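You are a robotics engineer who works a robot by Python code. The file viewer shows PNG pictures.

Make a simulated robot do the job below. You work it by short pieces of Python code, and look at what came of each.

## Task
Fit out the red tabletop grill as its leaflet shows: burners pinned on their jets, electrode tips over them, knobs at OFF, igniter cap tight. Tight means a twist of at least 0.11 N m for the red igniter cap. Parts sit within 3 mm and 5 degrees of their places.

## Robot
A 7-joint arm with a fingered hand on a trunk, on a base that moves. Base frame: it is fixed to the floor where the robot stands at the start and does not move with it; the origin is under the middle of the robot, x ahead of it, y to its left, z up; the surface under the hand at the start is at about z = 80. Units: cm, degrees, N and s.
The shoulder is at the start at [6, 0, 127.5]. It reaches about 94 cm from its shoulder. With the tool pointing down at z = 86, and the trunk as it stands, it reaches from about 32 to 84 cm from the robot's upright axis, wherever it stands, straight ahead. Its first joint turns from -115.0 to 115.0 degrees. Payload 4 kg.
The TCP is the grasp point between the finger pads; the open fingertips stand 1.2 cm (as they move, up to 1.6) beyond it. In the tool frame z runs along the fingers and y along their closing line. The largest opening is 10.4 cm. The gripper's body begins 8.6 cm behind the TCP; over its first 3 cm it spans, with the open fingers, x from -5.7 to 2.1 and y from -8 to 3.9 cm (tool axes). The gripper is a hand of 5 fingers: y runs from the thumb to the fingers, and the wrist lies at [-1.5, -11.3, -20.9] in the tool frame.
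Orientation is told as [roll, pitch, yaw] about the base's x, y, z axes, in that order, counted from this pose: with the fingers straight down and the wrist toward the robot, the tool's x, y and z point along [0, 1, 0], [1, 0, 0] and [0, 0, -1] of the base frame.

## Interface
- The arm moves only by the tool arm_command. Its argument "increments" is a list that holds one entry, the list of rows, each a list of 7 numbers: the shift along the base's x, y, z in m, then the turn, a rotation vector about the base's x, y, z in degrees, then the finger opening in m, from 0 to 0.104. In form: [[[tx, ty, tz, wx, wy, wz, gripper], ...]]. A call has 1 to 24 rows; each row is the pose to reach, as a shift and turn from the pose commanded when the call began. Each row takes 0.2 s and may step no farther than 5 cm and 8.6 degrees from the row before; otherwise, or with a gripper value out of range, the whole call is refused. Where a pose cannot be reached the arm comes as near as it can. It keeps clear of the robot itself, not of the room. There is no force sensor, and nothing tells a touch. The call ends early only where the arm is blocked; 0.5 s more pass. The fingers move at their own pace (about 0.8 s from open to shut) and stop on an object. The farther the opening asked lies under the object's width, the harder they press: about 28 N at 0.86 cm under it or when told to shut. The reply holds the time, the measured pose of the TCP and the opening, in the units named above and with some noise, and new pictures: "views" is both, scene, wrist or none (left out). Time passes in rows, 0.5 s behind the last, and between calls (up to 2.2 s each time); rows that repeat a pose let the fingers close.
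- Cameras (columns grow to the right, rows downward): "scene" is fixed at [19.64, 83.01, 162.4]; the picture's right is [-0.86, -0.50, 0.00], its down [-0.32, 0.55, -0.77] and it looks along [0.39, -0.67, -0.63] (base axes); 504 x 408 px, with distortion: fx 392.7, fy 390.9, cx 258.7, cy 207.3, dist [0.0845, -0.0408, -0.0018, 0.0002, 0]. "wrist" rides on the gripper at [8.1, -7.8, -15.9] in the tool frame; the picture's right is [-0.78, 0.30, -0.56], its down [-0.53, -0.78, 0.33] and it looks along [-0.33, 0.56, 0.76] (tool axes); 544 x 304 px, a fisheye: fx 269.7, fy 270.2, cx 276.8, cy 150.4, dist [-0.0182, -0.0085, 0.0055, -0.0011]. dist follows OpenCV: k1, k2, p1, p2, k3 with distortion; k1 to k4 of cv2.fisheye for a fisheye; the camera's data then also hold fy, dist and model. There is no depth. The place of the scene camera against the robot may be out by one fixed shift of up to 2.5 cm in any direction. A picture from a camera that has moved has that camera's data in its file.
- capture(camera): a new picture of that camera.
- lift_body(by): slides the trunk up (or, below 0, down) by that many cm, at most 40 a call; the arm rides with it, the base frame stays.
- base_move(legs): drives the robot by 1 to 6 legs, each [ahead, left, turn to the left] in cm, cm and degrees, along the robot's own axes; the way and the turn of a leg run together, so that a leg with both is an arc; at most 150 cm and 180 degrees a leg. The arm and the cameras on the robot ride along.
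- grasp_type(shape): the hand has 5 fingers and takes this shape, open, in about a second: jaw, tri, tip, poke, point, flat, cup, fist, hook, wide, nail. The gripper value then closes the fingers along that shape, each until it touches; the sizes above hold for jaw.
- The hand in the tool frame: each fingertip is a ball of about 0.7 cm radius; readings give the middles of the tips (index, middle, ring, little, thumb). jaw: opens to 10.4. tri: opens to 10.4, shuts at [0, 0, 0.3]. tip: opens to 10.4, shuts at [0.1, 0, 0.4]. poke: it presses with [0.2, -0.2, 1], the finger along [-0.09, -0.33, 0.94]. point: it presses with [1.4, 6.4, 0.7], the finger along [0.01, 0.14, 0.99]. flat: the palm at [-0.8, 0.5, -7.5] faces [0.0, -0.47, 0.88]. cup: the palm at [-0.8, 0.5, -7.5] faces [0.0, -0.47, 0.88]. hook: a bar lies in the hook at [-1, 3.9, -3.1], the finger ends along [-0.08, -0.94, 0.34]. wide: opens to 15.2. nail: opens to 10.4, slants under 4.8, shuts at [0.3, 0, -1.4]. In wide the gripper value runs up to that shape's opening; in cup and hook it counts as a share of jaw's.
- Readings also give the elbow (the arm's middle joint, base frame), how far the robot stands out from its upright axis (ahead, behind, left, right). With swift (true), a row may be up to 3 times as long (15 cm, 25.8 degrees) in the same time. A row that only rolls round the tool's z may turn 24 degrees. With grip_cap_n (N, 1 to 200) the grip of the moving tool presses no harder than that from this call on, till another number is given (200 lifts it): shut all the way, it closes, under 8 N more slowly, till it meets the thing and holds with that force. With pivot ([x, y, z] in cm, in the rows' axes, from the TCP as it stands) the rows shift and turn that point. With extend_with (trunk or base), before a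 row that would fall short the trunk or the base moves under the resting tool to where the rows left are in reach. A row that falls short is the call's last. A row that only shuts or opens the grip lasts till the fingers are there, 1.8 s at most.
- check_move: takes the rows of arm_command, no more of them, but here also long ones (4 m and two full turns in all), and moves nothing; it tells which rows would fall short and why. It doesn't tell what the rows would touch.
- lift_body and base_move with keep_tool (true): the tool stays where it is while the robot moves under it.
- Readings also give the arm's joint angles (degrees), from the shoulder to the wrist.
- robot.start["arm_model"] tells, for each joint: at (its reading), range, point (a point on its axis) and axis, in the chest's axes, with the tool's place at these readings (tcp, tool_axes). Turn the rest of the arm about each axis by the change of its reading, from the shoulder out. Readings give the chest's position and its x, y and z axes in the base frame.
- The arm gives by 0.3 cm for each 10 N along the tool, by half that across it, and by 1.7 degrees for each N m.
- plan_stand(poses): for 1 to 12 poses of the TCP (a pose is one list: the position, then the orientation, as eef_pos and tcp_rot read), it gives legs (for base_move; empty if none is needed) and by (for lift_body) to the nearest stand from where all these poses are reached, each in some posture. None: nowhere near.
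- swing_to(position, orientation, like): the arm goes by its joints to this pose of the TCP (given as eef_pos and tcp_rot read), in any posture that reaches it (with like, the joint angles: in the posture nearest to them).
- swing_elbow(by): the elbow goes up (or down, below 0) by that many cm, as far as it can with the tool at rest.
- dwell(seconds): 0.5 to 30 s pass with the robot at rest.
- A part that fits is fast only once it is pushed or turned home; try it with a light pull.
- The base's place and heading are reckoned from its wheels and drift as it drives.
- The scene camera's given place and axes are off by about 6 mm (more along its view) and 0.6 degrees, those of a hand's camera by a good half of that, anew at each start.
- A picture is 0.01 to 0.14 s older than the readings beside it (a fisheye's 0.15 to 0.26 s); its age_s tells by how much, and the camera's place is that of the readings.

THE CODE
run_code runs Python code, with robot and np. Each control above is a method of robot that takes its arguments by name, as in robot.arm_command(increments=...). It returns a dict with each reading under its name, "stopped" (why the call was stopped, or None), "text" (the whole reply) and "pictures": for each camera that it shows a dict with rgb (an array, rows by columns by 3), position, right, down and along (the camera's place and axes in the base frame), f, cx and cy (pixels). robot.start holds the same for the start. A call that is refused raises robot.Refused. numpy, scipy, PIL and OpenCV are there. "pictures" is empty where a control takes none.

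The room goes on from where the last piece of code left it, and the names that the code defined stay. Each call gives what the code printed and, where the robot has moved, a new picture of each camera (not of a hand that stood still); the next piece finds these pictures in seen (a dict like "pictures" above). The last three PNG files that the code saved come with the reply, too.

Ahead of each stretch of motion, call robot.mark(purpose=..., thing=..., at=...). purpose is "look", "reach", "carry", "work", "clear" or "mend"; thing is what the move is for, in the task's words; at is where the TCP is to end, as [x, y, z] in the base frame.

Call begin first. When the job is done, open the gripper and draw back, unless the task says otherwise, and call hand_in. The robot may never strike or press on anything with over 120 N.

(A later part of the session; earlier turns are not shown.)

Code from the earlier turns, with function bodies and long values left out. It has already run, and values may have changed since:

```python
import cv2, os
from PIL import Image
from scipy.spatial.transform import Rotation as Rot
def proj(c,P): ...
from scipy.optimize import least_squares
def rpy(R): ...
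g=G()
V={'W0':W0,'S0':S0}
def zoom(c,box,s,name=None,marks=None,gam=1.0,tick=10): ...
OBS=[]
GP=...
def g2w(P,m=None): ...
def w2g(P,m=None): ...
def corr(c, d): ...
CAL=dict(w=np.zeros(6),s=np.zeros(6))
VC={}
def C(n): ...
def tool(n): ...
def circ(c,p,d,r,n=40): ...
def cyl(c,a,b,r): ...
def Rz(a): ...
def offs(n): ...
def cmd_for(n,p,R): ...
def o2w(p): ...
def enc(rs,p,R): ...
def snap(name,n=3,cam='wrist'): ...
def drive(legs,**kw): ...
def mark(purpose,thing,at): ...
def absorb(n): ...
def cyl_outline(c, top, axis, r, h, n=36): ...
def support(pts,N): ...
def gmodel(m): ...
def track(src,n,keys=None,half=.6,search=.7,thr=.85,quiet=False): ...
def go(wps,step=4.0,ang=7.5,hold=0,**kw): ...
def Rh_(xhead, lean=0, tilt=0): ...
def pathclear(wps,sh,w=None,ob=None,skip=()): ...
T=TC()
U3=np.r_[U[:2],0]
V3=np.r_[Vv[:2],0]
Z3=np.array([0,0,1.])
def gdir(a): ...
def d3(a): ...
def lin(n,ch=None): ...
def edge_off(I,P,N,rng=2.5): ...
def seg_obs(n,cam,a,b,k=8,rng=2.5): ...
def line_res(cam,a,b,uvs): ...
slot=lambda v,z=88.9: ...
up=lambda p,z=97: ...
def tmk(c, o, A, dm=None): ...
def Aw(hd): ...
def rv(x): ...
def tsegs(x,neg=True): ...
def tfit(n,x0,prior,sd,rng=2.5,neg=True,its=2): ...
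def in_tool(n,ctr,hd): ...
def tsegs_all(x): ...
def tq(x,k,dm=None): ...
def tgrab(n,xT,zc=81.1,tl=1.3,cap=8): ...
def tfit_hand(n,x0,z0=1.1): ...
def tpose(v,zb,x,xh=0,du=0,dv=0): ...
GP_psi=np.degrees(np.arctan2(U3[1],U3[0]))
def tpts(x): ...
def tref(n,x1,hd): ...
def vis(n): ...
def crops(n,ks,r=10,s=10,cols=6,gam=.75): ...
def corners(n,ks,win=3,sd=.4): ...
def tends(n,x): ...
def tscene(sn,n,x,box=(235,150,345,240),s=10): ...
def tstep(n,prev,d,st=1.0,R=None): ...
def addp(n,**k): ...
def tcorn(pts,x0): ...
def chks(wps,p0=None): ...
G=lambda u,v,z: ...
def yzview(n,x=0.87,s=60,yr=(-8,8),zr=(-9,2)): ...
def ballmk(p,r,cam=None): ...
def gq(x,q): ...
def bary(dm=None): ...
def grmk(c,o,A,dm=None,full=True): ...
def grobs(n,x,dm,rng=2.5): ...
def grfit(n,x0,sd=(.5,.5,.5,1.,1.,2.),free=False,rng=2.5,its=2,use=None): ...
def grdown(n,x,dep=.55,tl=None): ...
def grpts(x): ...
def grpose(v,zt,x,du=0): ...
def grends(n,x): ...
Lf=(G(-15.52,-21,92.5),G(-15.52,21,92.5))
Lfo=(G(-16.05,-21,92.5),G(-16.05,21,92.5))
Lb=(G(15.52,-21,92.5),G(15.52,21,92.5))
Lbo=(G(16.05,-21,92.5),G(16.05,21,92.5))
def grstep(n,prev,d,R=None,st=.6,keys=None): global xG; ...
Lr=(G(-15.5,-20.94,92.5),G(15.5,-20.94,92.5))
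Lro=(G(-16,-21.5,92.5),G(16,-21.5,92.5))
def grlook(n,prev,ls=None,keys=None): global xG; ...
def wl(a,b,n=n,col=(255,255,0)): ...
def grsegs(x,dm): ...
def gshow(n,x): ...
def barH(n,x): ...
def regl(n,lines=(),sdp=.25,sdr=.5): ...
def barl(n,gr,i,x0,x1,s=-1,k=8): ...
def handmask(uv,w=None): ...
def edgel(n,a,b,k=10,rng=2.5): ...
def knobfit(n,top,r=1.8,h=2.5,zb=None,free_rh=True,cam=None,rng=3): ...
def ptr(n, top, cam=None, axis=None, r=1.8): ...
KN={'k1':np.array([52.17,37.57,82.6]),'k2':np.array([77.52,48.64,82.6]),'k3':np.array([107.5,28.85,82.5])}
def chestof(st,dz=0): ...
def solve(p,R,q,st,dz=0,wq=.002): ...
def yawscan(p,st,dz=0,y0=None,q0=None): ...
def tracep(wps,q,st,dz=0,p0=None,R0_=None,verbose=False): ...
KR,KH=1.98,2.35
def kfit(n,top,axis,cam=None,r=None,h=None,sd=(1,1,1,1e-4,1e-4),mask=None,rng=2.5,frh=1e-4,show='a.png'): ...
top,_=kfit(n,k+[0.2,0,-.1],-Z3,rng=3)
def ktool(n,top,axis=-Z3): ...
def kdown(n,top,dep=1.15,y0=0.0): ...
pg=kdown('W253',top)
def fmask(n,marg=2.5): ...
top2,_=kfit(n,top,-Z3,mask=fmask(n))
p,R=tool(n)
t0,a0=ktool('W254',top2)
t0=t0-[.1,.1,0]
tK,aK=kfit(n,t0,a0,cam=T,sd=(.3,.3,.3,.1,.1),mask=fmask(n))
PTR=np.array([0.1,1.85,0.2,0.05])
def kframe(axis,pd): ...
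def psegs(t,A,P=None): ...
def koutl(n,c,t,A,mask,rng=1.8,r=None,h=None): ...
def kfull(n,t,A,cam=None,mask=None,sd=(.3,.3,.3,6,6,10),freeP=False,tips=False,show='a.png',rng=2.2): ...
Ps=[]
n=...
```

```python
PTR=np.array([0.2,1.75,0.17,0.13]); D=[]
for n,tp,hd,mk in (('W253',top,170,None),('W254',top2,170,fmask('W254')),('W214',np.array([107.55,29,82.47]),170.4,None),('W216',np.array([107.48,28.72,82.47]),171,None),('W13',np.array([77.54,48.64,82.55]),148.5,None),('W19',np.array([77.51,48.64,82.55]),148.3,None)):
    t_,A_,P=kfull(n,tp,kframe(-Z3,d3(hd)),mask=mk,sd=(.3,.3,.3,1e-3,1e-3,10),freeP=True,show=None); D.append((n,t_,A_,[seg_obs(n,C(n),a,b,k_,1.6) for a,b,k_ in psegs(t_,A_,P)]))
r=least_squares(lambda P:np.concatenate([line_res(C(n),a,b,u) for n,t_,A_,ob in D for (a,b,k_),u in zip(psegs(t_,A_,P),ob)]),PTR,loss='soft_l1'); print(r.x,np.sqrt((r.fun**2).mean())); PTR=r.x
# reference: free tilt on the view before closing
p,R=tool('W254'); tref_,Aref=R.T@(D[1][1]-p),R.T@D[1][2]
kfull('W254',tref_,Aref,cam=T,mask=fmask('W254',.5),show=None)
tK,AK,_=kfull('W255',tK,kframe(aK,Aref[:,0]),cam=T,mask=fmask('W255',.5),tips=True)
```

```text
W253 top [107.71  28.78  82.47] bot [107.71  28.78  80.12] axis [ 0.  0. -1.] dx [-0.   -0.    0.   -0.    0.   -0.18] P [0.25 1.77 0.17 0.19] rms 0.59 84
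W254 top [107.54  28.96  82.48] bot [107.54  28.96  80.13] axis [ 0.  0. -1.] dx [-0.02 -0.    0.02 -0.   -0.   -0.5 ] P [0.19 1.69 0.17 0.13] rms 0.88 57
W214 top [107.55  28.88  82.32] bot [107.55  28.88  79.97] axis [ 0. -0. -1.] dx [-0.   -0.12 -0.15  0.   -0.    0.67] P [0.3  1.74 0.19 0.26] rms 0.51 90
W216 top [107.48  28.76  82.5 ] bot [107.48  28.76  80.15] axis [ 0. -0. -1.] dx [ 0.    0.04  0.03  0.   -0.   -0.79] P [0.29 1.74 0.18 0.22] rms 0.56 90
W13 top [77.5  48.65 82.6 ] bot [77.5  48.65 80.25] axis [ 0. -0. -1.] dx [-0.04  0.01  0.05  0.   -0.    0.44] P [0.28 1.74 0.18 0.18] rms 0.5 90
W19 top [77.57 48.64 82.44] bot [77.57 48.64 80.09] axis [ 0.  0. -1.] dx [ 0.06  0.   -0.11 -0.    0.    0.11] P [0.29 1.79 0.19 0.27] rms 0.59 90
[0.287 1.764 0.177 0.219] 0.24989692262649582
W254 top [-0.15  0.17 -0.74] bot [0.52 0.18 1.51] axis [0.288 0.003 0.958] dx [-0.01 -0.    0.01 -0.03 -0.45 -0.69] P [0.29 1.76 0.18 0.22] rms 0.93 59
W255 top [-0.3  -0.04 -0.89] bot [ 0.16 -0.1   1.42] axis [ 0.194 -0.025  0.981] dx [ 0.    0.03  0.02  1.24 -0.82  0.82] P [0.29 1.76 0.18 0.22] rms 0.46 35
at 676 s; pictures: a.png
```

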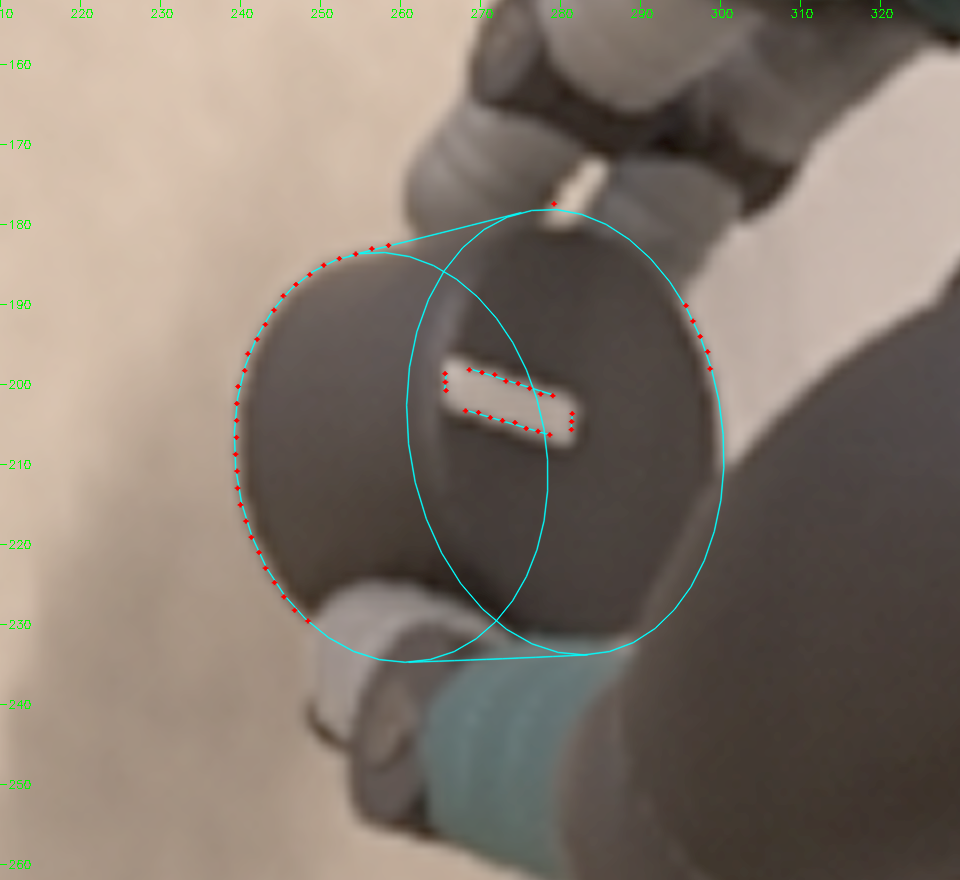

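```python
def stand_of(u,v,h=0): p=G(u,v,0); return (p[0],p[1],GP_psi+h)
def cur_stand():
    x,y,h=g.last['robot x, y, heading']; p=o2w(np.array([x,y,0.])); return (p[0],p[1],h+g.odo[2])
def tf(p,R,st,dz=0):
    c=cur_stand(); A=Rz(c[2]-st[2]); return np.r_[c[:2],0]+A@(np.array(p)-np.r_[st[:2],0])-dz*Z3,A@R
def kpose(v,zb,t,A,du=0,dv=0,hd=0):
    R=Aw(GP_psi+hd)@A.T; return G(-20.67+du,v+dv,zb)-R@(t+A[:,2]*KH),R
def chk_(wps):
    rs=[(np.array(w_[0],float),w_[1],5) for w_ in wps]; r=robot.check_move(increments=enc(rs,g.p,g.R)); return r['text'].split('\n')[0][:260]
print(cur_stand())
pR,RR=kpose(-13.98,89.6,tK,AK); print(w2g(pR),rpy(RR))
back=[(G(20,45,92),Rh_(135,12)),(G(8,38,97),Rh_(80,10)),(G(2,28,98),Rh_(35,11))]
for cand in ((-54,0,0),(-55,3,0),(-53,-3,0),(-56,0,0)):
    st=stand_of(*cand); t_=lambda p,R:tf(p,R,st)
    pre=back+[t_(pR+7*Z3,RR)]
    print(cand,np.round(st,1))
    print('  R',chk_(pre+[t_(pR,RR),t_(pR-2*Z3,RR)]))
    k2=KN['k2']-.8*Z3; k1=KN['k1']-.8*Z3
    for xk in (170,145):
        print('  k2',xk,chk_(pre+[t_(G(-15,15,99),Rh_(40)),t_(G(-8,38,95),Rh_(105)),t_(k2+4*Z3,Rh_(xk)),t_(k2,Rh_(xk)),t_(G(-8,38,95),Rh_(95)),t_(G(-17,15,98),Rh_(30)),t_(G(-20.67,0,94),Rh_(xk-170)),t_(G(-20.67,0,88.5),Rh_(xk-170))]))
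    print('  k1',chk_(pre+[t_(G(-19,15,98),Rh_(40)),t_(k1+8*Z3,Rh_(95)),t_(k1,Rh_(95)),t_(k1+12*Z3,Rh_(70)),t_(G(-20.67,14,94),Rh_(0)),t_(G(-20.67,14,88.5),Rh_(0))]))
    b=np.array([68.5,-35.2,85.])
    for xb in (30,60,90): print('  bat',xb,chk_(pre+[t_(G(0,-25,100),Rh_(xb)),t_(b+4*Z3,Rh_(xb)),t_(b,Rh_(xb))]))
```

```text
(np.float64(33.35716115596824), np.float64(36.0784707115137), np.float64(-0.29078517175975416))
[-20.573 -14.074  91.023] [ -11.177   -1.431 -128.724]
(-54, 0, 0) [  6.8  20.7 -21.8]
  R every row is in reach
  k2 170 every row is in reach
  k2 145 every row is in reach
  k1 every row is in reach
  bat 30 would fall short: row 6, 7 (row 6: joint 4 at its end (1 is at the shoulder); short by 0.6 cm and 0.0 degrees; the last pose is in reach with the trunk moved by -10.0 cm; with extend_with the robot looks for a place from which the rows are in reach)
  bat 60 every row is in reach
  bat 90 would fall short: row 7 (row 7: joint 4 at its end (1 is at the shoulder); short by 4.2 cm and 0.0 degrees; the last pose is in reach with the trunk moved by -5.0 cm; with extend_with the robot looks for a place from which the rows are in reach)
(-55, 3, 0) [  6.9  23.9 -21.8]
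  R every row is in reach
  k2 170 every row is in reach
  k2 145 every row is in reach
  k1 every row is in reach
  bat 30 would fall short: row 6, 7 (row 6: joint 4 at its end (1 is at the shoulder); short by 2.4 cm and 0.0 degrees; the last pose is in reach with the trunk moved by -20.0 cm; with extend_with the robot looks for a place from which the rows are in reach)
  bat 60 would fall short: row 6, 7 (row 6: joint 4 at its end (1 is at the shoulder); short by 0.9 cm and 0.0 degrees; the last pose is in reach with the trunk moved by -10.0 cm; with extend_with the robot looks for a place from which the rows are in reach)
  bat 90 would fall short: row 6, 7 (row 6: joint 4 at its end (1 is at the shoulder); short by 2.6 cm and 0.0 degrees; no clear posture reaches the last pose from here; it does with the base 7.1 cm ahead and -7.1 to the left; with extend_with the robot looks for a pla
(-53, -3, 0) [  6.6  17.6 -21.8]
  R every row is in reach
  k2 170 every row is in reach
  k2 145 every row is in reach
  k1 every row is in reach
  bat 30 every row is in reach
  bat 60 every row is in reach
  bat 90 every row is in reach
(-56, 0, 0) [  4.9  21.5 -21.8]
  R every row is in reach
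  k2 170 every row is in reach
  k2 145 every row is in reach
  k1 every row is in reach
  bat 30 would fall short: row 6, 7 (row 6: joint 4 at its end (1 is at the shoulder); short by 2.4 cm and 0.0 degrees; the last pose is in reach with the trunk moved by -20.0 cm; with extend_with the robot looks for a place from which the rows are in reach)
  bat 60 would fall short: row 6, 7 (row 6: joint 4 at its end (1 is at the shoulder); short by 0.7 cm and 0.0 degrees; the last pose is in reach with the trunk moved by -10.0 cm; with extend_with the robot looks for a place from which the rows are in reach)
  bat 90 would fall short: row 6, 7 (row 6: joint 4 at its end (1 is at the shoulder); short by 2.0 cm and 0.0 degrees; the last pose is in reach with the trunk moved by -15.0 cm; with extend_with the robot looks for a place from which the rows are in reach)
at 676 s; pictures: scene, wrist
```

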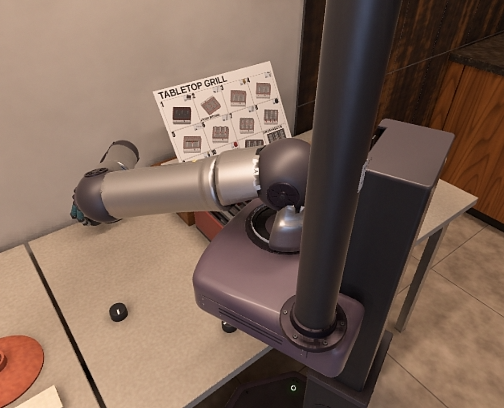

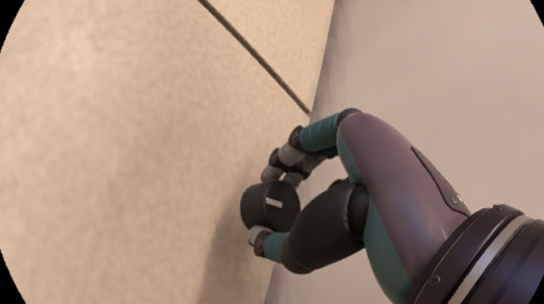

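```python
tb=G(-20.71,-6.99,92.3)
for cand in ((-54,-4,0),(-60,-4,0)):
    st=stand_of(*cand)
    for dz in (0,10):
        t_=lambda p,R:tf(p,R,st,dz); pre=back+[t_(pR+7*Z3,RR)]
        print(cand,dz)
        print('  up',chk_(pre+[t_(tb,Rh_(x)) for x in range(0,300,30)]))
        print('  dn',chk_(pre+[t_(tb,Rh_(x)) for x in range(0,-200,-30)]))
st=stand_of(-54,-4,0); t_=lambda p,R:tf(p,R,st); pre=back+[t_(pR+7*Z3,RR)]
for xk in (170,145): print('  k2',xk,chk_(pre+[t_(G(-15,15,99),Rh_(40)),t_(G(-8,38,95),Rh_(105)),t_(k2+4*Z3,Rh_(xk)),t_(k2,Rh_(xk)),t_(G(-8,38,95),Rh_(95)),t_(G(-17,15,98),Rh_(30)),t_(G(-20.67,0,94),Rh_(xk-170)),t_(G(-20.67,0,88.5),Rh_(xk-170))]))
for xb in (30,60,90): print('  bat',xb,chk_(pre+[t_(G(0,-25,100),Rh_(xb)),t_(b+4*Z3,Rh_(xb)),t_(b,Rh_(xb))]))
```

```text
(-54, -4, 0) 0
  up every row is in reach
  dn would fall short: row 6 (row 6: the arm would meet the robot's body; short by 0.0 cm and 256.0 degrees; another posture of the arm reaches the last pose; with extend_with the robot looks for a place from which the rows are in reach)
(-54, -4, 0) 10
  up every row is in reach
  dn every row is in reach
(-60, -4, 0) 0
  up every row is in reach
  dn every row is in reach
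(-60, -4, 0) 10
  up every row is in reach
  dn every row is in reach
  k2 170 would fall short: row 8 (row 8: joint 4 at its end (1 is at the shoulder); short by 1.1 cm and 0.0 degrees; another posture of the arm reaches the last pose; with extend_with the robot looks for a place from which the rows are in reach)
  k2 145 every row is in reach
  bat 30 would fall short: row 7 (row 7: joint 4 at its end (1 is at the shoulder); short by 1.8 cm and 0.0 degrees; the last pose is in reach with the trunk moved by -5.0 cm; with extend_with the robot looks for a place from which the rows are in reach)
  bat 60 every row is in reach
  bat 90 every row is in reach
at 676 s; pictures: scene, wrist
```

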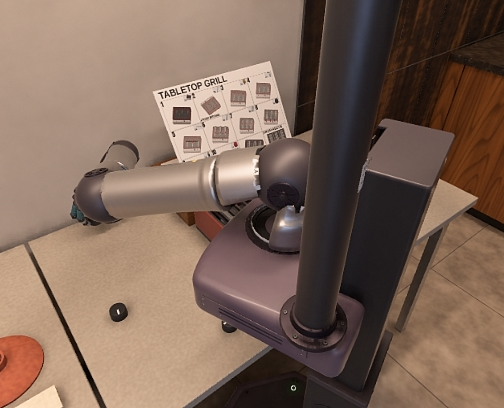

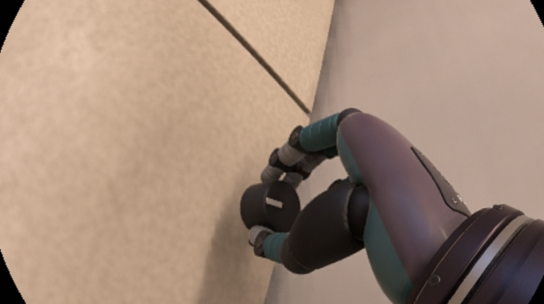

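```python
stB=stand_of(-53.5,-2.5,0); pt,Rt=tf(pR+6.5*Z3,RR,stB); print(w2g(pt),rpy(Rt))
wps=[(G(27,45,89.5),Rh_(160,15),None,3.5),(G(18,43,93.5),Rh_(125,12),None,4.5),(G(9,37,97),Rh_(78,11),None,4.5),(G(3,28,98),Rh_(32,11),None,4.5),(pt,Rt,None,4)]
pathclear(wps,'tri',3.5); print(chk_(wps))
c=cur_stand(); th=np.radians(stB[2]-c[2]); d=Rz(-c[2])[:2,:2]@(np.array(stB[:2])-c[:2]); J=np.array([[np.sin(th),-(1-np.cos(th))],[1-np.cos(th),np.sin(th)]])/th; leg=list(np.linalg.solve(J,d))+[np.degrees(th)]; print(leg)
go(wps,ang=8.3)
drive([[float(a) for a in leg]]); print(cur_stand(),stB,w2g(g.p),rpy(g.R))
n='W256'; snap(n,3); vis(n)
zoom(V[n],(0,0,544,304),2.5,'a.png',gam=.8,tick=50,marks=[(proj(C(n),np.linspace(*L_,100)),(255,255,0)) for L_ in(Lb,Lbo,Lr,Lro,Lf,Lfo)]+[proj(C(n),G(-20.67,v,89.02)) for v in(0,-13.98)]);
```

```text
[-0.148 25.476 97.523] [ -11.177   -1.431 -107.184]
min clear 4.09 ('index', 'left') row 45 of 46
every row is in reach
[np.float64(-23.26681122575922), np.float64(-22.864427037327296), np.float64(-21.53993541907741)]
t 682.3 pos [66.25 24.42 97.48] rot [ -11.4   -1.3 -107.3] w 3.14 | cmd [66.23 24.34 97.52] [ -11.2   -1.4 -107.2] | q [-11.8, 48.1, -15.6, 121.4, 143.8, -39.2, -43.6] 
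time_s: 684.6
eef_pos: [32.74, -4.88, 97.51]
tcp_rot: [-11.3, -1.3, -129.3]
width: 3.14
shape: tri
fingertips: [[0.81, 2.04, 0.46], [-0.78, 2.21, 0.38], [-2.51, -0.51, -6.57], [-3.71, -0.4, -7.0], [0.0, -2.37, 0.26]]
joint angles: [-11.7, 48.2, -15.5, 121.1, 143.8, -39.3, -43.8]
elbow: [37.78, 11.39, 151.6]
trunk travel left (down, up): [-86.3, 12.7]
robot x, y, heading: [6.52, 18.41, -22.1]
stands out: [45.4, 27.6, 27.6, 27.6]
chest position: [6.83, 18.53, 128.33]
chest axes: [[0.9262, -0.377, -0.002], [0.377, 0.9262, -0.0013], [0.0023, 0.0005, 1.0]]
(np.float64(6.32334927826757), np.float64(18.182314270504076), np.float64(-21.790785171759754)) (np.float64(6.296031491622127), np.float64(18.20816936172126), np.float64(-21.830720590837164)) [-20.401 -14.205  97.51 ] [ -11.3     -1.3   -128.991]
sockM [101.1 297.5]; sockR [124.3 161.3]; stemR [212.1 214.7]; fRl [ 92.6 203.9]; fRr [101.1 169.5]; rimFR [202.8 115.1]; panFR [241.9 158.4]; panBR [179.1 131.8]; tube [216.1 289.9]; gFM3 [145.  286.8]; gFR0 [146.  276.9]; gFR1 [149.4 248.7]; gFR2 [169.3 146. ]; gFR3 [175.5 122.5];
at 685 s; pictures: scene, wrist, a.png
```

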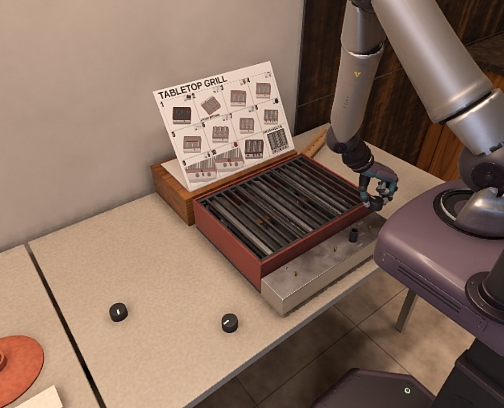

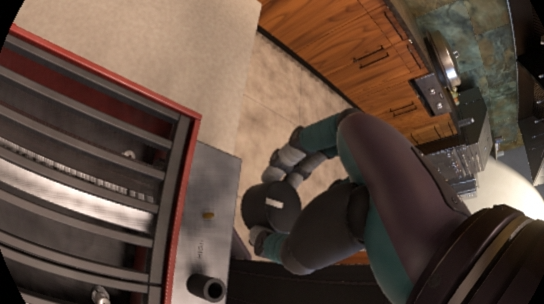

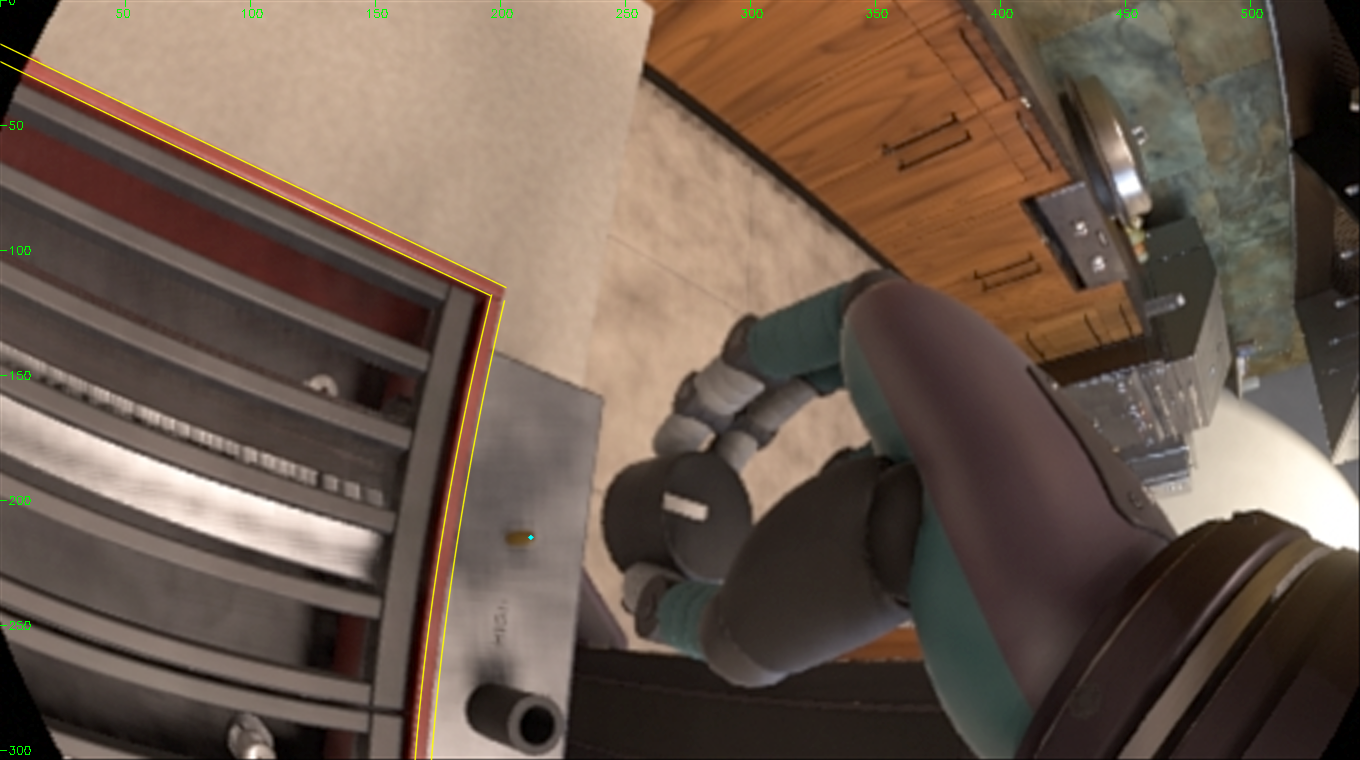

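```python
n='W256'
Image.fromarray(np.vstack([np.hstack([zoom(V[n],b,12,gam=.7,tick=5) for b in((180,95,230,145),(210,135,260,185))]),np.hstack([zoom(V[n],b,12,gam=.7,tick=5) for b in((185,190,235,240),(182,254,232,304))])])).save('b.png')
tK2,AK2,_=kfull(n,tK,AK,cam=T,mask=fmask(n,.5),tips=True)
gm_=gmodel(GP); print({k_:np.round(gm_[k_],2) for k_ in('rimFR','panFR','tube','stemR')})
```

```text
W256 top [-0.35 -0.09 -0.89] bot [ 0.08 -0.07  1.42] axis [0.184 0.008 0.983] dx [-0.06 -0.01 -0.   -1.65 -1.05  2.14] P [0.29 1.76 0.18 0.22] rms 0.4 33
{'rimFR': array([-16.05, -21.5 ,  92.51]), 'panFR': array([-24.33, -21.5 ,  87.58]), 'tube': array([-20.71,  -6.99,  91.11]), 'stemR': array([-20.67, -13.98,  89.02])}
at 685 s; pictures: b.png, a.png
```

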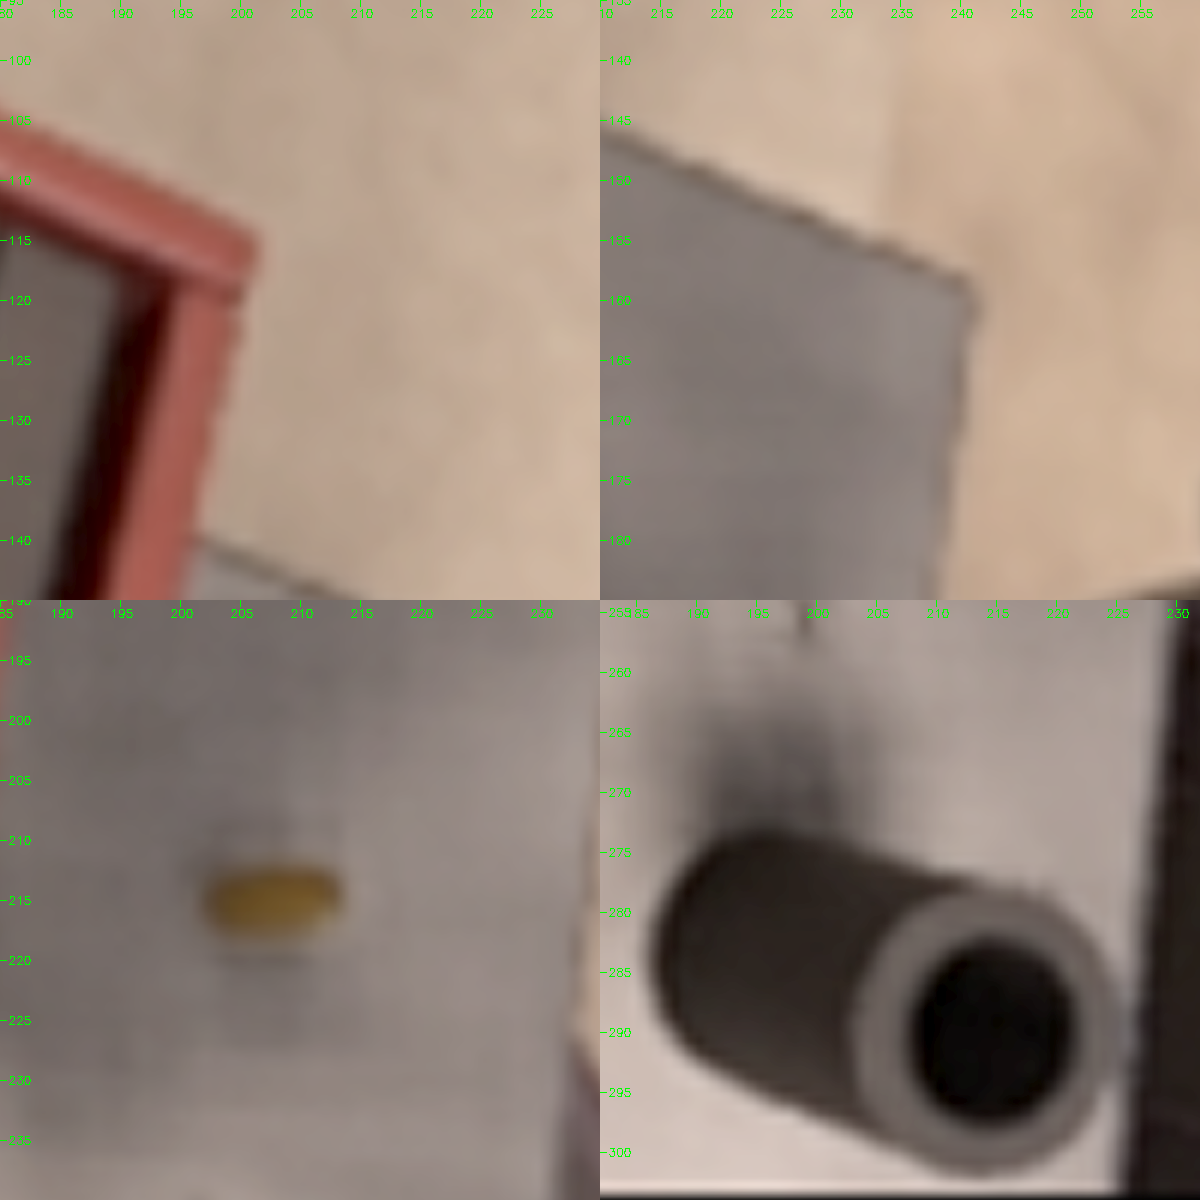

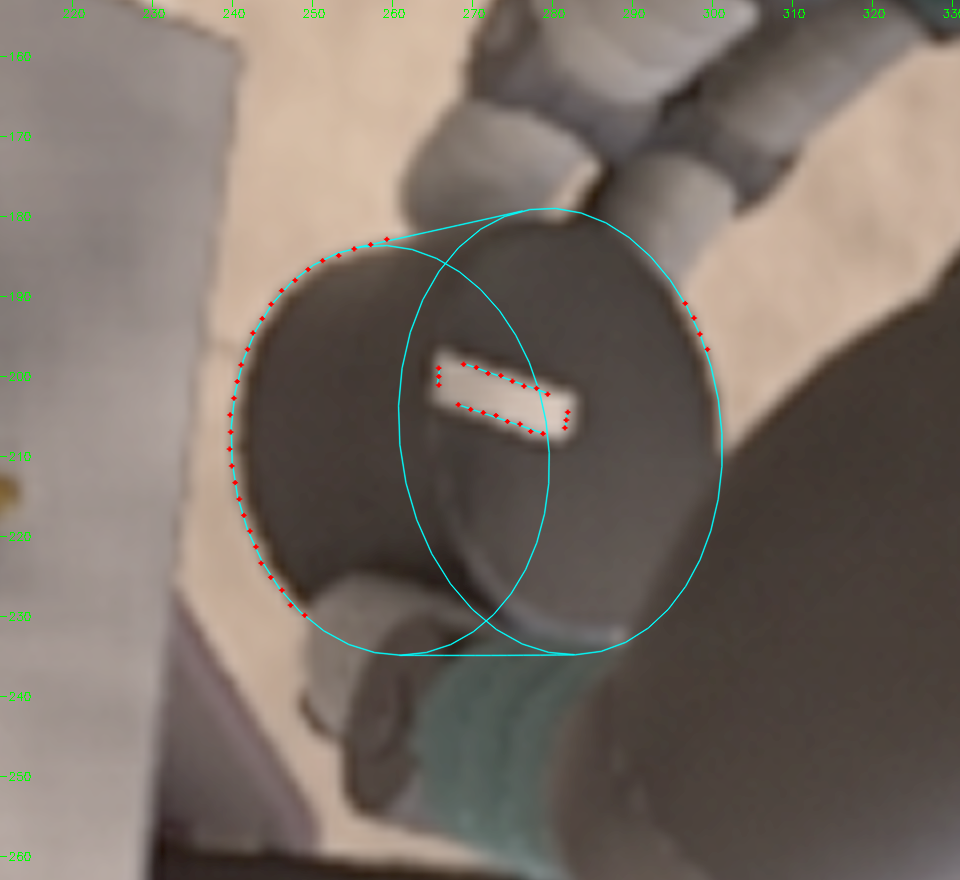

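```python
tK,AK=tK2,AK2
addp(n,rimFR=(202.3,114.6,.5),panFR=(242,158.4,.5),tube=(214.6,290.1,.4),stemR=(211.7,214.3,.6))
LKR=[(G(-15,-21.5,92.5),G(0,-21.5,92.5),12),(G(-16.05,-20,92.5),G(-16.05,-6,92.5),12),(G(-24.33,-20.5,87.58),G(-24.33,-8,87.58),10),(G(-20.5,-21.5,87.58),G(-23.6,-21.5,87.58),5)]
regl(n,[edgel(n,*l) for l in LKR],sdp=.6); absorb(n); regl(n,[edgel(n,*l) for l in LKR])
pw,Rw=kpose(-13.98,91.4,tK,AK); pc,Rc=cmd_for(n,pw,Rw); print(w2g(pc),rpy(Rc))
go([(pc+1.2*Z3,Rc,None,2.5),(pc,Rc,None,1.2)],hold=1); n='W257'; snap(n,3); VC[n]=VC['W256'].copy(); track('W256',n); regl(n,[edgel(n,*l) for l in LKR])
tK,AK,_=kfull(n,tK,AK,cam=T,mask=fmask(n,.5),tips=True,sd=(.1,.1,.1,2,2,4))
def kwhere(n,t=None,A=None):
    t=tK if t is None else t; A=AK if A is None else A; p,R=tool(n); b=w2g(p+R@(t+A[:,2]*KH)); W_=Rz(-GP_psi)@R@A
    tilt=np.degrees([W_[0,2],W_[1,2]]); hd=np.degrees(np.arctan2(W_[1,0],W_[0,0])); print('bottom',b.round(2),'axis-down leans to u,v',tilt.round(1),'pointer',hd.round(1)); return b,tilt,hd
kwhere(n)
zoom(V[n],(170,130,320,304),6,'b.png',gam=.7,marks=cyl(C(n),G(-20.67,-13.98,88.87),G(-20.67,-13.98,87.58),.3)+[circ(C(n),G(-20.67,-13.98,89.02),Z3,.15),circ(C(n),G(-20.71,-6.99,91.11),Z3,.75)]);
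```

```text
W256 reg [ 0.24  0.01  0.15  0.01 -0.49 -0.19] res {'rimFR': [-0.1, -0.0], 'panFR': [-0.1, -0.2], 'tube': [0.1, -0.0], 'stemR': [-0.3, 0.3]} [(12, 0.0, 0.1), (12, -0.1, 0.4), (10, -0.1, 0.6), (5, 0.1, 0.1)] offs [ 0.29 -0.17  0.11] [-0.27  0.28 -0.27]
odo [-0.289 -0.399  0.557]
W256 reg [ 0.1  -0.06  0.03 -0.2  -0.39 -0.06] res {'rimFR': [-0.1, -0.0], 'panFR': [-0.1, -0.2], 'tube': [0.0, -0.0], 'stemR': [-0.4, 0.3]} [(12, -0.0, 0.2), (11, -0.1, 0.4), (9, -0.1, 0.5), (5, 0.0, 0.1)] offs [ 0.11 -0.16  0.1 ] [-0.32  0.25 -0.01]
[-20.353 -14.213  92.909] [ -10.625    0.04  -126.598]
t 686.2 pos [32.46 -4.96 92.93] rot [ -10.9    0.  -126.8] w 3.14 | cmd [32.71 -4.99 92.91] [ -10.6    0.  -126.6] | q [-11.9, 56.3, -15.4, 119.2, 140.9, -32.4, -39.4] 
tracked {'rimFR': 0.98}
W257 reg [ 0.27  0.03  0.44  0.31 -0.72  0.42] res {'rimFR': [-6.2, 1.9]} [(8, -0.2, 0.3), (4, 0.2, 0.1), (5, -0.4, 0.8)] offs [ 0.69 -0.03  0.28] [0.43 0.36 0.1 ]
W257 top [-0.35 -0.08 -0.9 ] bot [ 0.08 -0.09  1.41] axis [ 0.182 -0.002  0.983] dx [-0.   -0.   -0.    0.55 -0.   -0.48] P [0.29 1.76 0.18 0.22] rms 0.43 33
bottom [-21.15 -14.32  91.22] axis-down leans to u,v [ 0.4 -0.1] pointer 0.4
at 686 s; pictures: scene, wrist, a.png, b.png
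```

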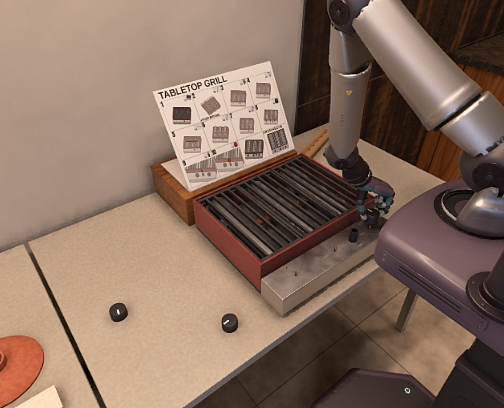

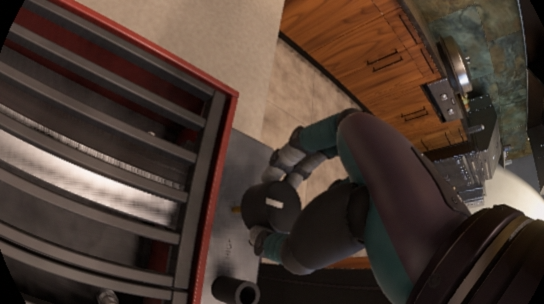

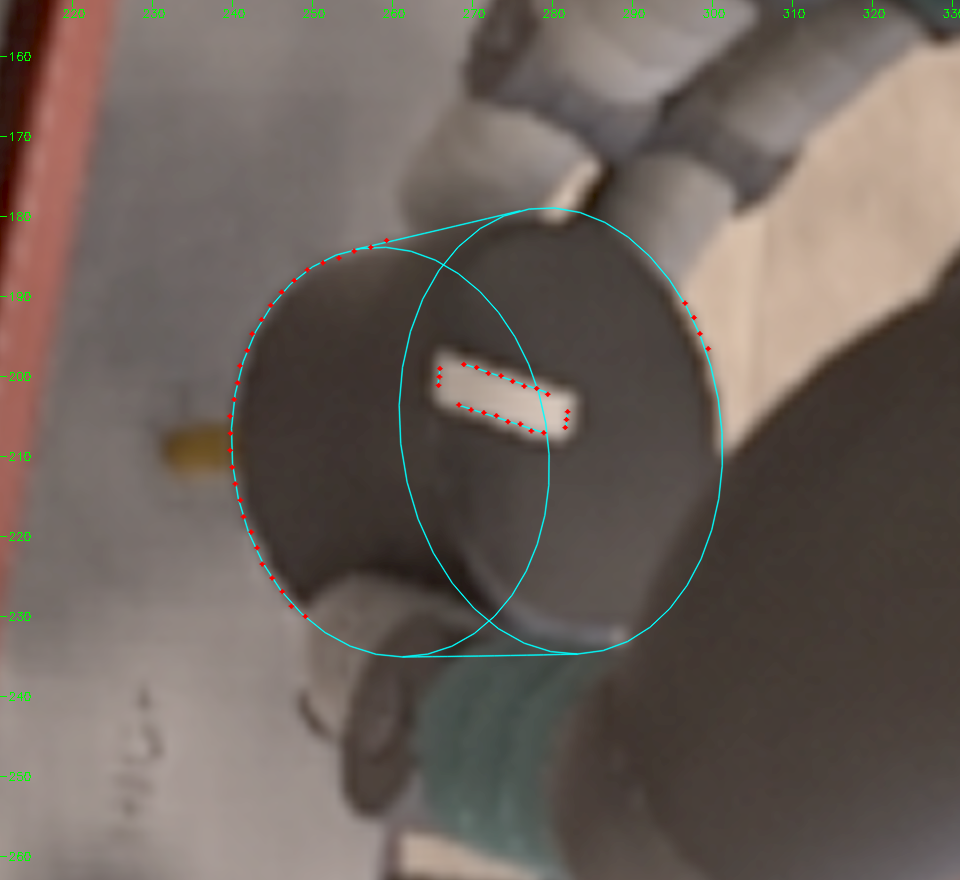

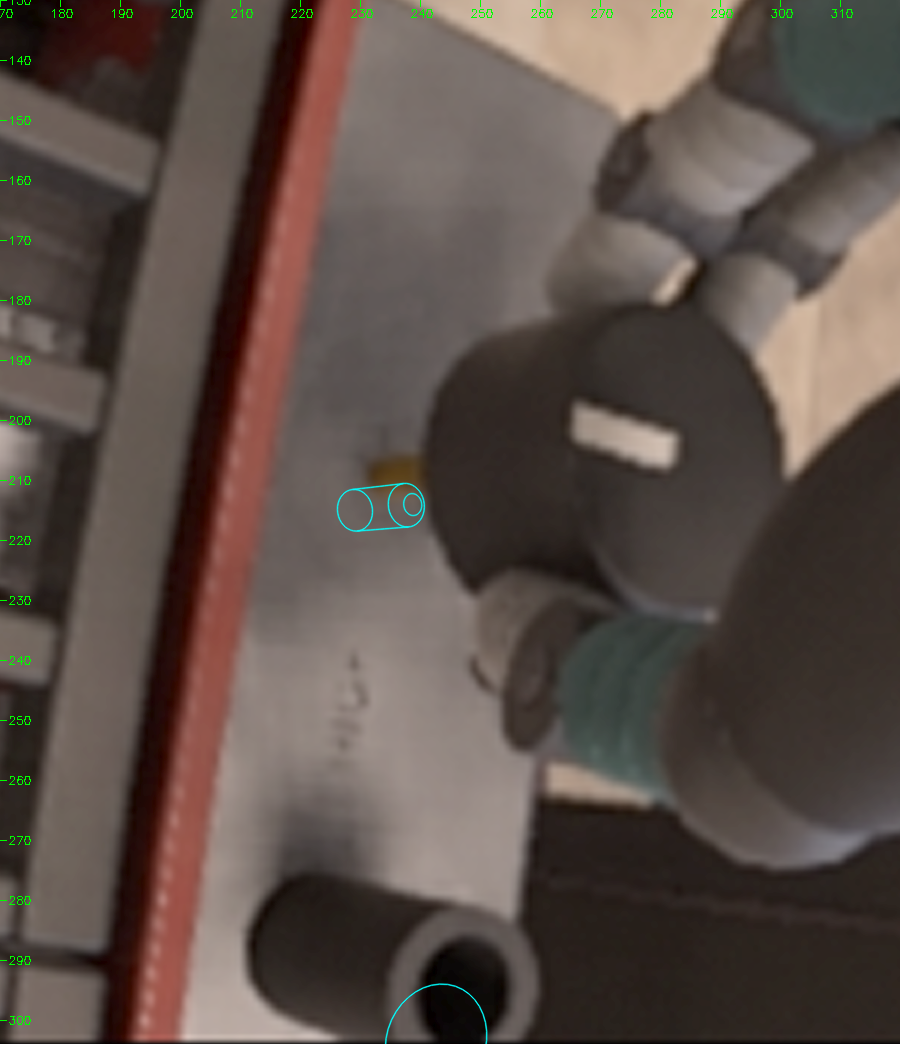

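```python
def circ3(p,r,n=24,a0=0,a1=360):
    t=np.radians(np.linspace(a0,a1,n,endpoint=(a1-a0<360))); return np.array(p)+r*np.c_[np.cos(t),np.sin(t),0*t]
def kmask(n):
    # True where the scene is visible beside the held knob and fingers
    hull=cv2.convexHull(cyl_outline(T,tK,AK[:,2],KR,KH).astype(np.float32)); fm=fmask(n,1.5)
    return lambda P:fm(P)&np.array([cv2.pointPolygonTest(hull,(float(a),float(b)),True)<-2.5 for a,b in P])&~handmask(P)&(P[:,1]<301)&(P[:,1]>3)&(P[:,0]>3)
def hullobs(n,c,pts,mask,rng,k=40):
    hull=cv2.convexHull(pts.astype(np.float32))[:,0].astype(float); hull=np.vstack([hull,hull[:1]]); s=np.r_[0,np.cumsum(np.linalg.norm(np.diff(hull,axis=0),axis=1))]; tt=np.linspace(0,s[-1],k,endpoint=False)
    Pp=np.stack([np.interp(tt,s,hull[:,0]),np.interp(tt,s,hull[:,1])],1); tg=np.roll(Pp,-1,0)-np.roll(Pp,1,0); N=np.stack([tg[:,1],-tg[:,0]],1); N/=np.linalg.norm(N,axis=1)[:,None]; N*=np.sign(((Pp-Pp.mean(0))*N).sum(1))[:,None]
    kk=mask(Pp); Pp,N=Pp[kk],N[kk]
    if not len(Pp): return Pp,N
    off,Gm=edge_off(lin(n),Pp,N,rng); ok=~np.isnan(off); return (Pp+off[:,None]*N)[ok],N[ok]
STU,STR=-20.665,.31
def shapes_(c,vs,tube=True):
    S={}
    for v in vs: S['stem%d'%v]=np.vstack([circ(c,G(STU,v,87.58),Z3,STR,24),circ(c,G(STU,v,88.8),Z3,STR,24),circ(c,G(STU,v,89.03),Z3,.17,24)])
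    if tube: S['hole']=circ(c,G(-20.71,-6.985,91.11),Z3,.72,40); S['tube']=np.vstack([circ(c,G(-20.71,-6.985,z),Z3,1.11,40) for z in(87.58,91.11)])
    return S
def regp(n,lines,vs,mask=None,tube=True,sdp=.25,sdr=.5,its=(2.5,1.8,1.5),box=(170,130,320,304)):
    gm_=gmodel(GP); base=corr(V[n],CAL['w']); mask=mask or kmask(n); ob=[o for o in OBS if o[0]==n and o[1] in gm_]
    pe=lambda c:np.array([proj(c,g2w(gm_[o[1]]))-o[2] for o in ob]).reshape(-1,2); S=np.array([o[3] for o in ob]).reshape(-1,1)
    if ob:
        VC[n]=least_squares(lambda x:np.r_[(pe(corr(base,x))/S).ravel(),x/([sdp]*3+[sdr]*3)],VC[n]).x
    for rng in its:
        c=C(n); ls=[]
        for a,b,k_ in lines:
            u=seg_obs(n,c,a,b,k_,rng).reshape(-1,2); ls.append((a,b,u[mask(u)] if len(u) else u))
        ho={k_:hullobs(n,c,p_,mask,rng,20 if 'stem' in k_ else 36) for k_,p_ in shapes_(c,vs,tube).items()}
        def parts(c):
            sh=shapes_(c,vs,tube); return [line_res(c,a,b,u) for a,b,u in ls]+[support(sh[k_],N)-(E*N).sum(1) if len(E) else np.zeros(0) for k_,(E,N) in ho.items()]
        f=lambda x:np.r_[(pe(corr(base,x))/S).ravel(),np.concatenate(parts(corr(base,x)))/.5,x/([sdp]*3+[sdr]*3)]
        VC[n]=least_squares(f,VC[n],loss='soft_l1').x
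    c=C(n); dp,dR=offs(n); print(n,'reg',VC[n].round(2),pe(c).round(1).tolist(),[(len(r_),float(np.median(r_).round(1)),float(r_.std().round(1))) if len(r_) else None for r_ in parts(c)],'offs',dp.round(2),Rot.from_matrix(dR).as_rotvec(degrees=True).round(2))
    mk=[cv2.convexHull(p_.astype(np.float32))[:,0] for p_ in shapes_(c,vs,tube).values()]; mk=[np.vstack([m,m[:1]]) for m in mk]+[proj(c,np.linspace(a,b,30)) for a,b,u in ls]+[(q_,(255,0,0)) for q_ in np.vstack([u for a,b,u in ls]+[E for E,N in ho.values()])]
    zoom(V[n],box,min(1300/(box[2]-box[0]),1100/(box[3]-box[1])),'b.png',gam=.7,marks=mk)
n='W257'; VC[n]=VC['W256'].copy(); addp(n,tube=(247.6,295,.7))
regp(n,LKR,[-13.98],box=(120,40,320,304)); kwhere(n)
```

```text
W257 reg [-0.2   0.22 -0.29  0.02 -0.27  0.04] [[-0.2, -0.3], [-0.2, 0.5]] [(10, -0.0, 0.1), (11, -0.2, 0.3), None, (5, 0.1, 0.1), (9, 0.5, 0.4), (16, -0.8, 0.1), (15, -0.4, 0.1)] offs [-0.04 -0.38  0.04] [-0.04 -0.09  0.14]
bottom [-20.61 -13.71  91.46] axis-down leans to u,v [-0.2  0.2] pointer 0.3
at 686 s; pictures: b.png
```

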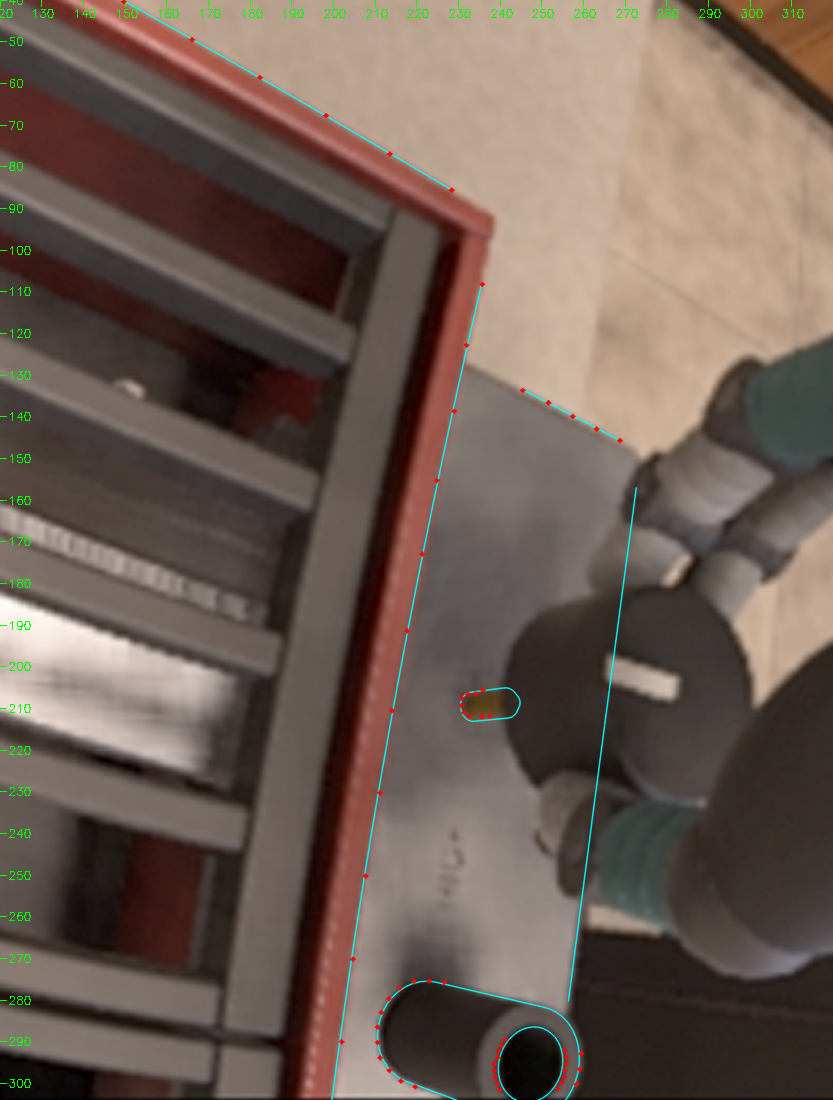

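```python
STR=.29
def shapes_(c,vs,tube=True):
    S={}
    for v in vs: S['stem%d'%v]=np.vstack([circ(c,G(STU,v,87.58),Z3,STR,24),circ(c,G(STU,v,88.8),Z3,STR,24),circ(c,G(STU,v,89.03),Z3,.17,24)])
    if tube: S['hole']=circ(c,G(-20.71,-6.985,91.11),Z3,.775,40); S['tube']=np.vstack([circ(c,G(-20.71,-6.985,z),Z3,1.135,40) for z in(87.58,91.11)])
    return S
def kstep(n,prev,d,lines,vs,R=None,st=.8,tube=True,box=(120,40,340,304),fit=True):
    global tK,AK
    if d is not None: go([(g.p+d*np.array([1,1,.3]),R,None,st),(g.p+d,R,None,st)],hold=1)
    snap(n,2); VC[n]=VC[prev].copy(); print(np.array(g.last['fingertips'])[[0,1,4]].tolist())
    if fit: tK,AK,_=kfull(n,tK,AK,cam=T,mask=fmask(n,.5),tips=True,sd=(.1,.1,.15,2,2,4))
    regp(n,lines,vs,tube=tube,box=box,its=(3,2,1.5)); return kwhere(n)
b,_,_=kstep('W258','W257',-0.05*U3-0.26*V3-2.1*Z3,LKR,[])
```

```text
t 687.7 pos [32.32 -5.2  90.76] rot [ -10.9    0.  -126.8] w 3.14 | cmd [32.57 -5.21 90.81] [ -10.6    0.  -126.6] | q [-12.6, 60.3, -16.4, 117.6, 141.6, -29.8, -38.8] 
[[0.81, 2.04, 0.46], [-0.78, 2.21, 0.38], [0.0, -2.37, 0.26]]
W258 top [-0.35 -0.09 -0.9 ] bot [ 0.09 -0.1   1.41] axis [ 0.185 -0.003  0.983] dx [ 0.01 -0.01 -0.01  0.03  0.2   0.02] P [0.29 1.76 0.18 0.22] rms 0.51 33
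W258 reg [-0.29  0.1  -0.28 -0.32  0.11  0.04] [] [(8, 0.0, 0.1), (8, -0.1, 0.2), None, (3, 0.1, 0.1), (9, -0.1, 0.1), (5, -0.0, 0.1)] offs [-0.   -0.38  0.02] [-0.23 -0.41  0.41]
bottom [-20.7  -13.98  89.39] axis-down leans to u,v [-0.4  0.3] pointer 0.0
at 688 s; pictures: scene, wrist, a.png, b.png
```

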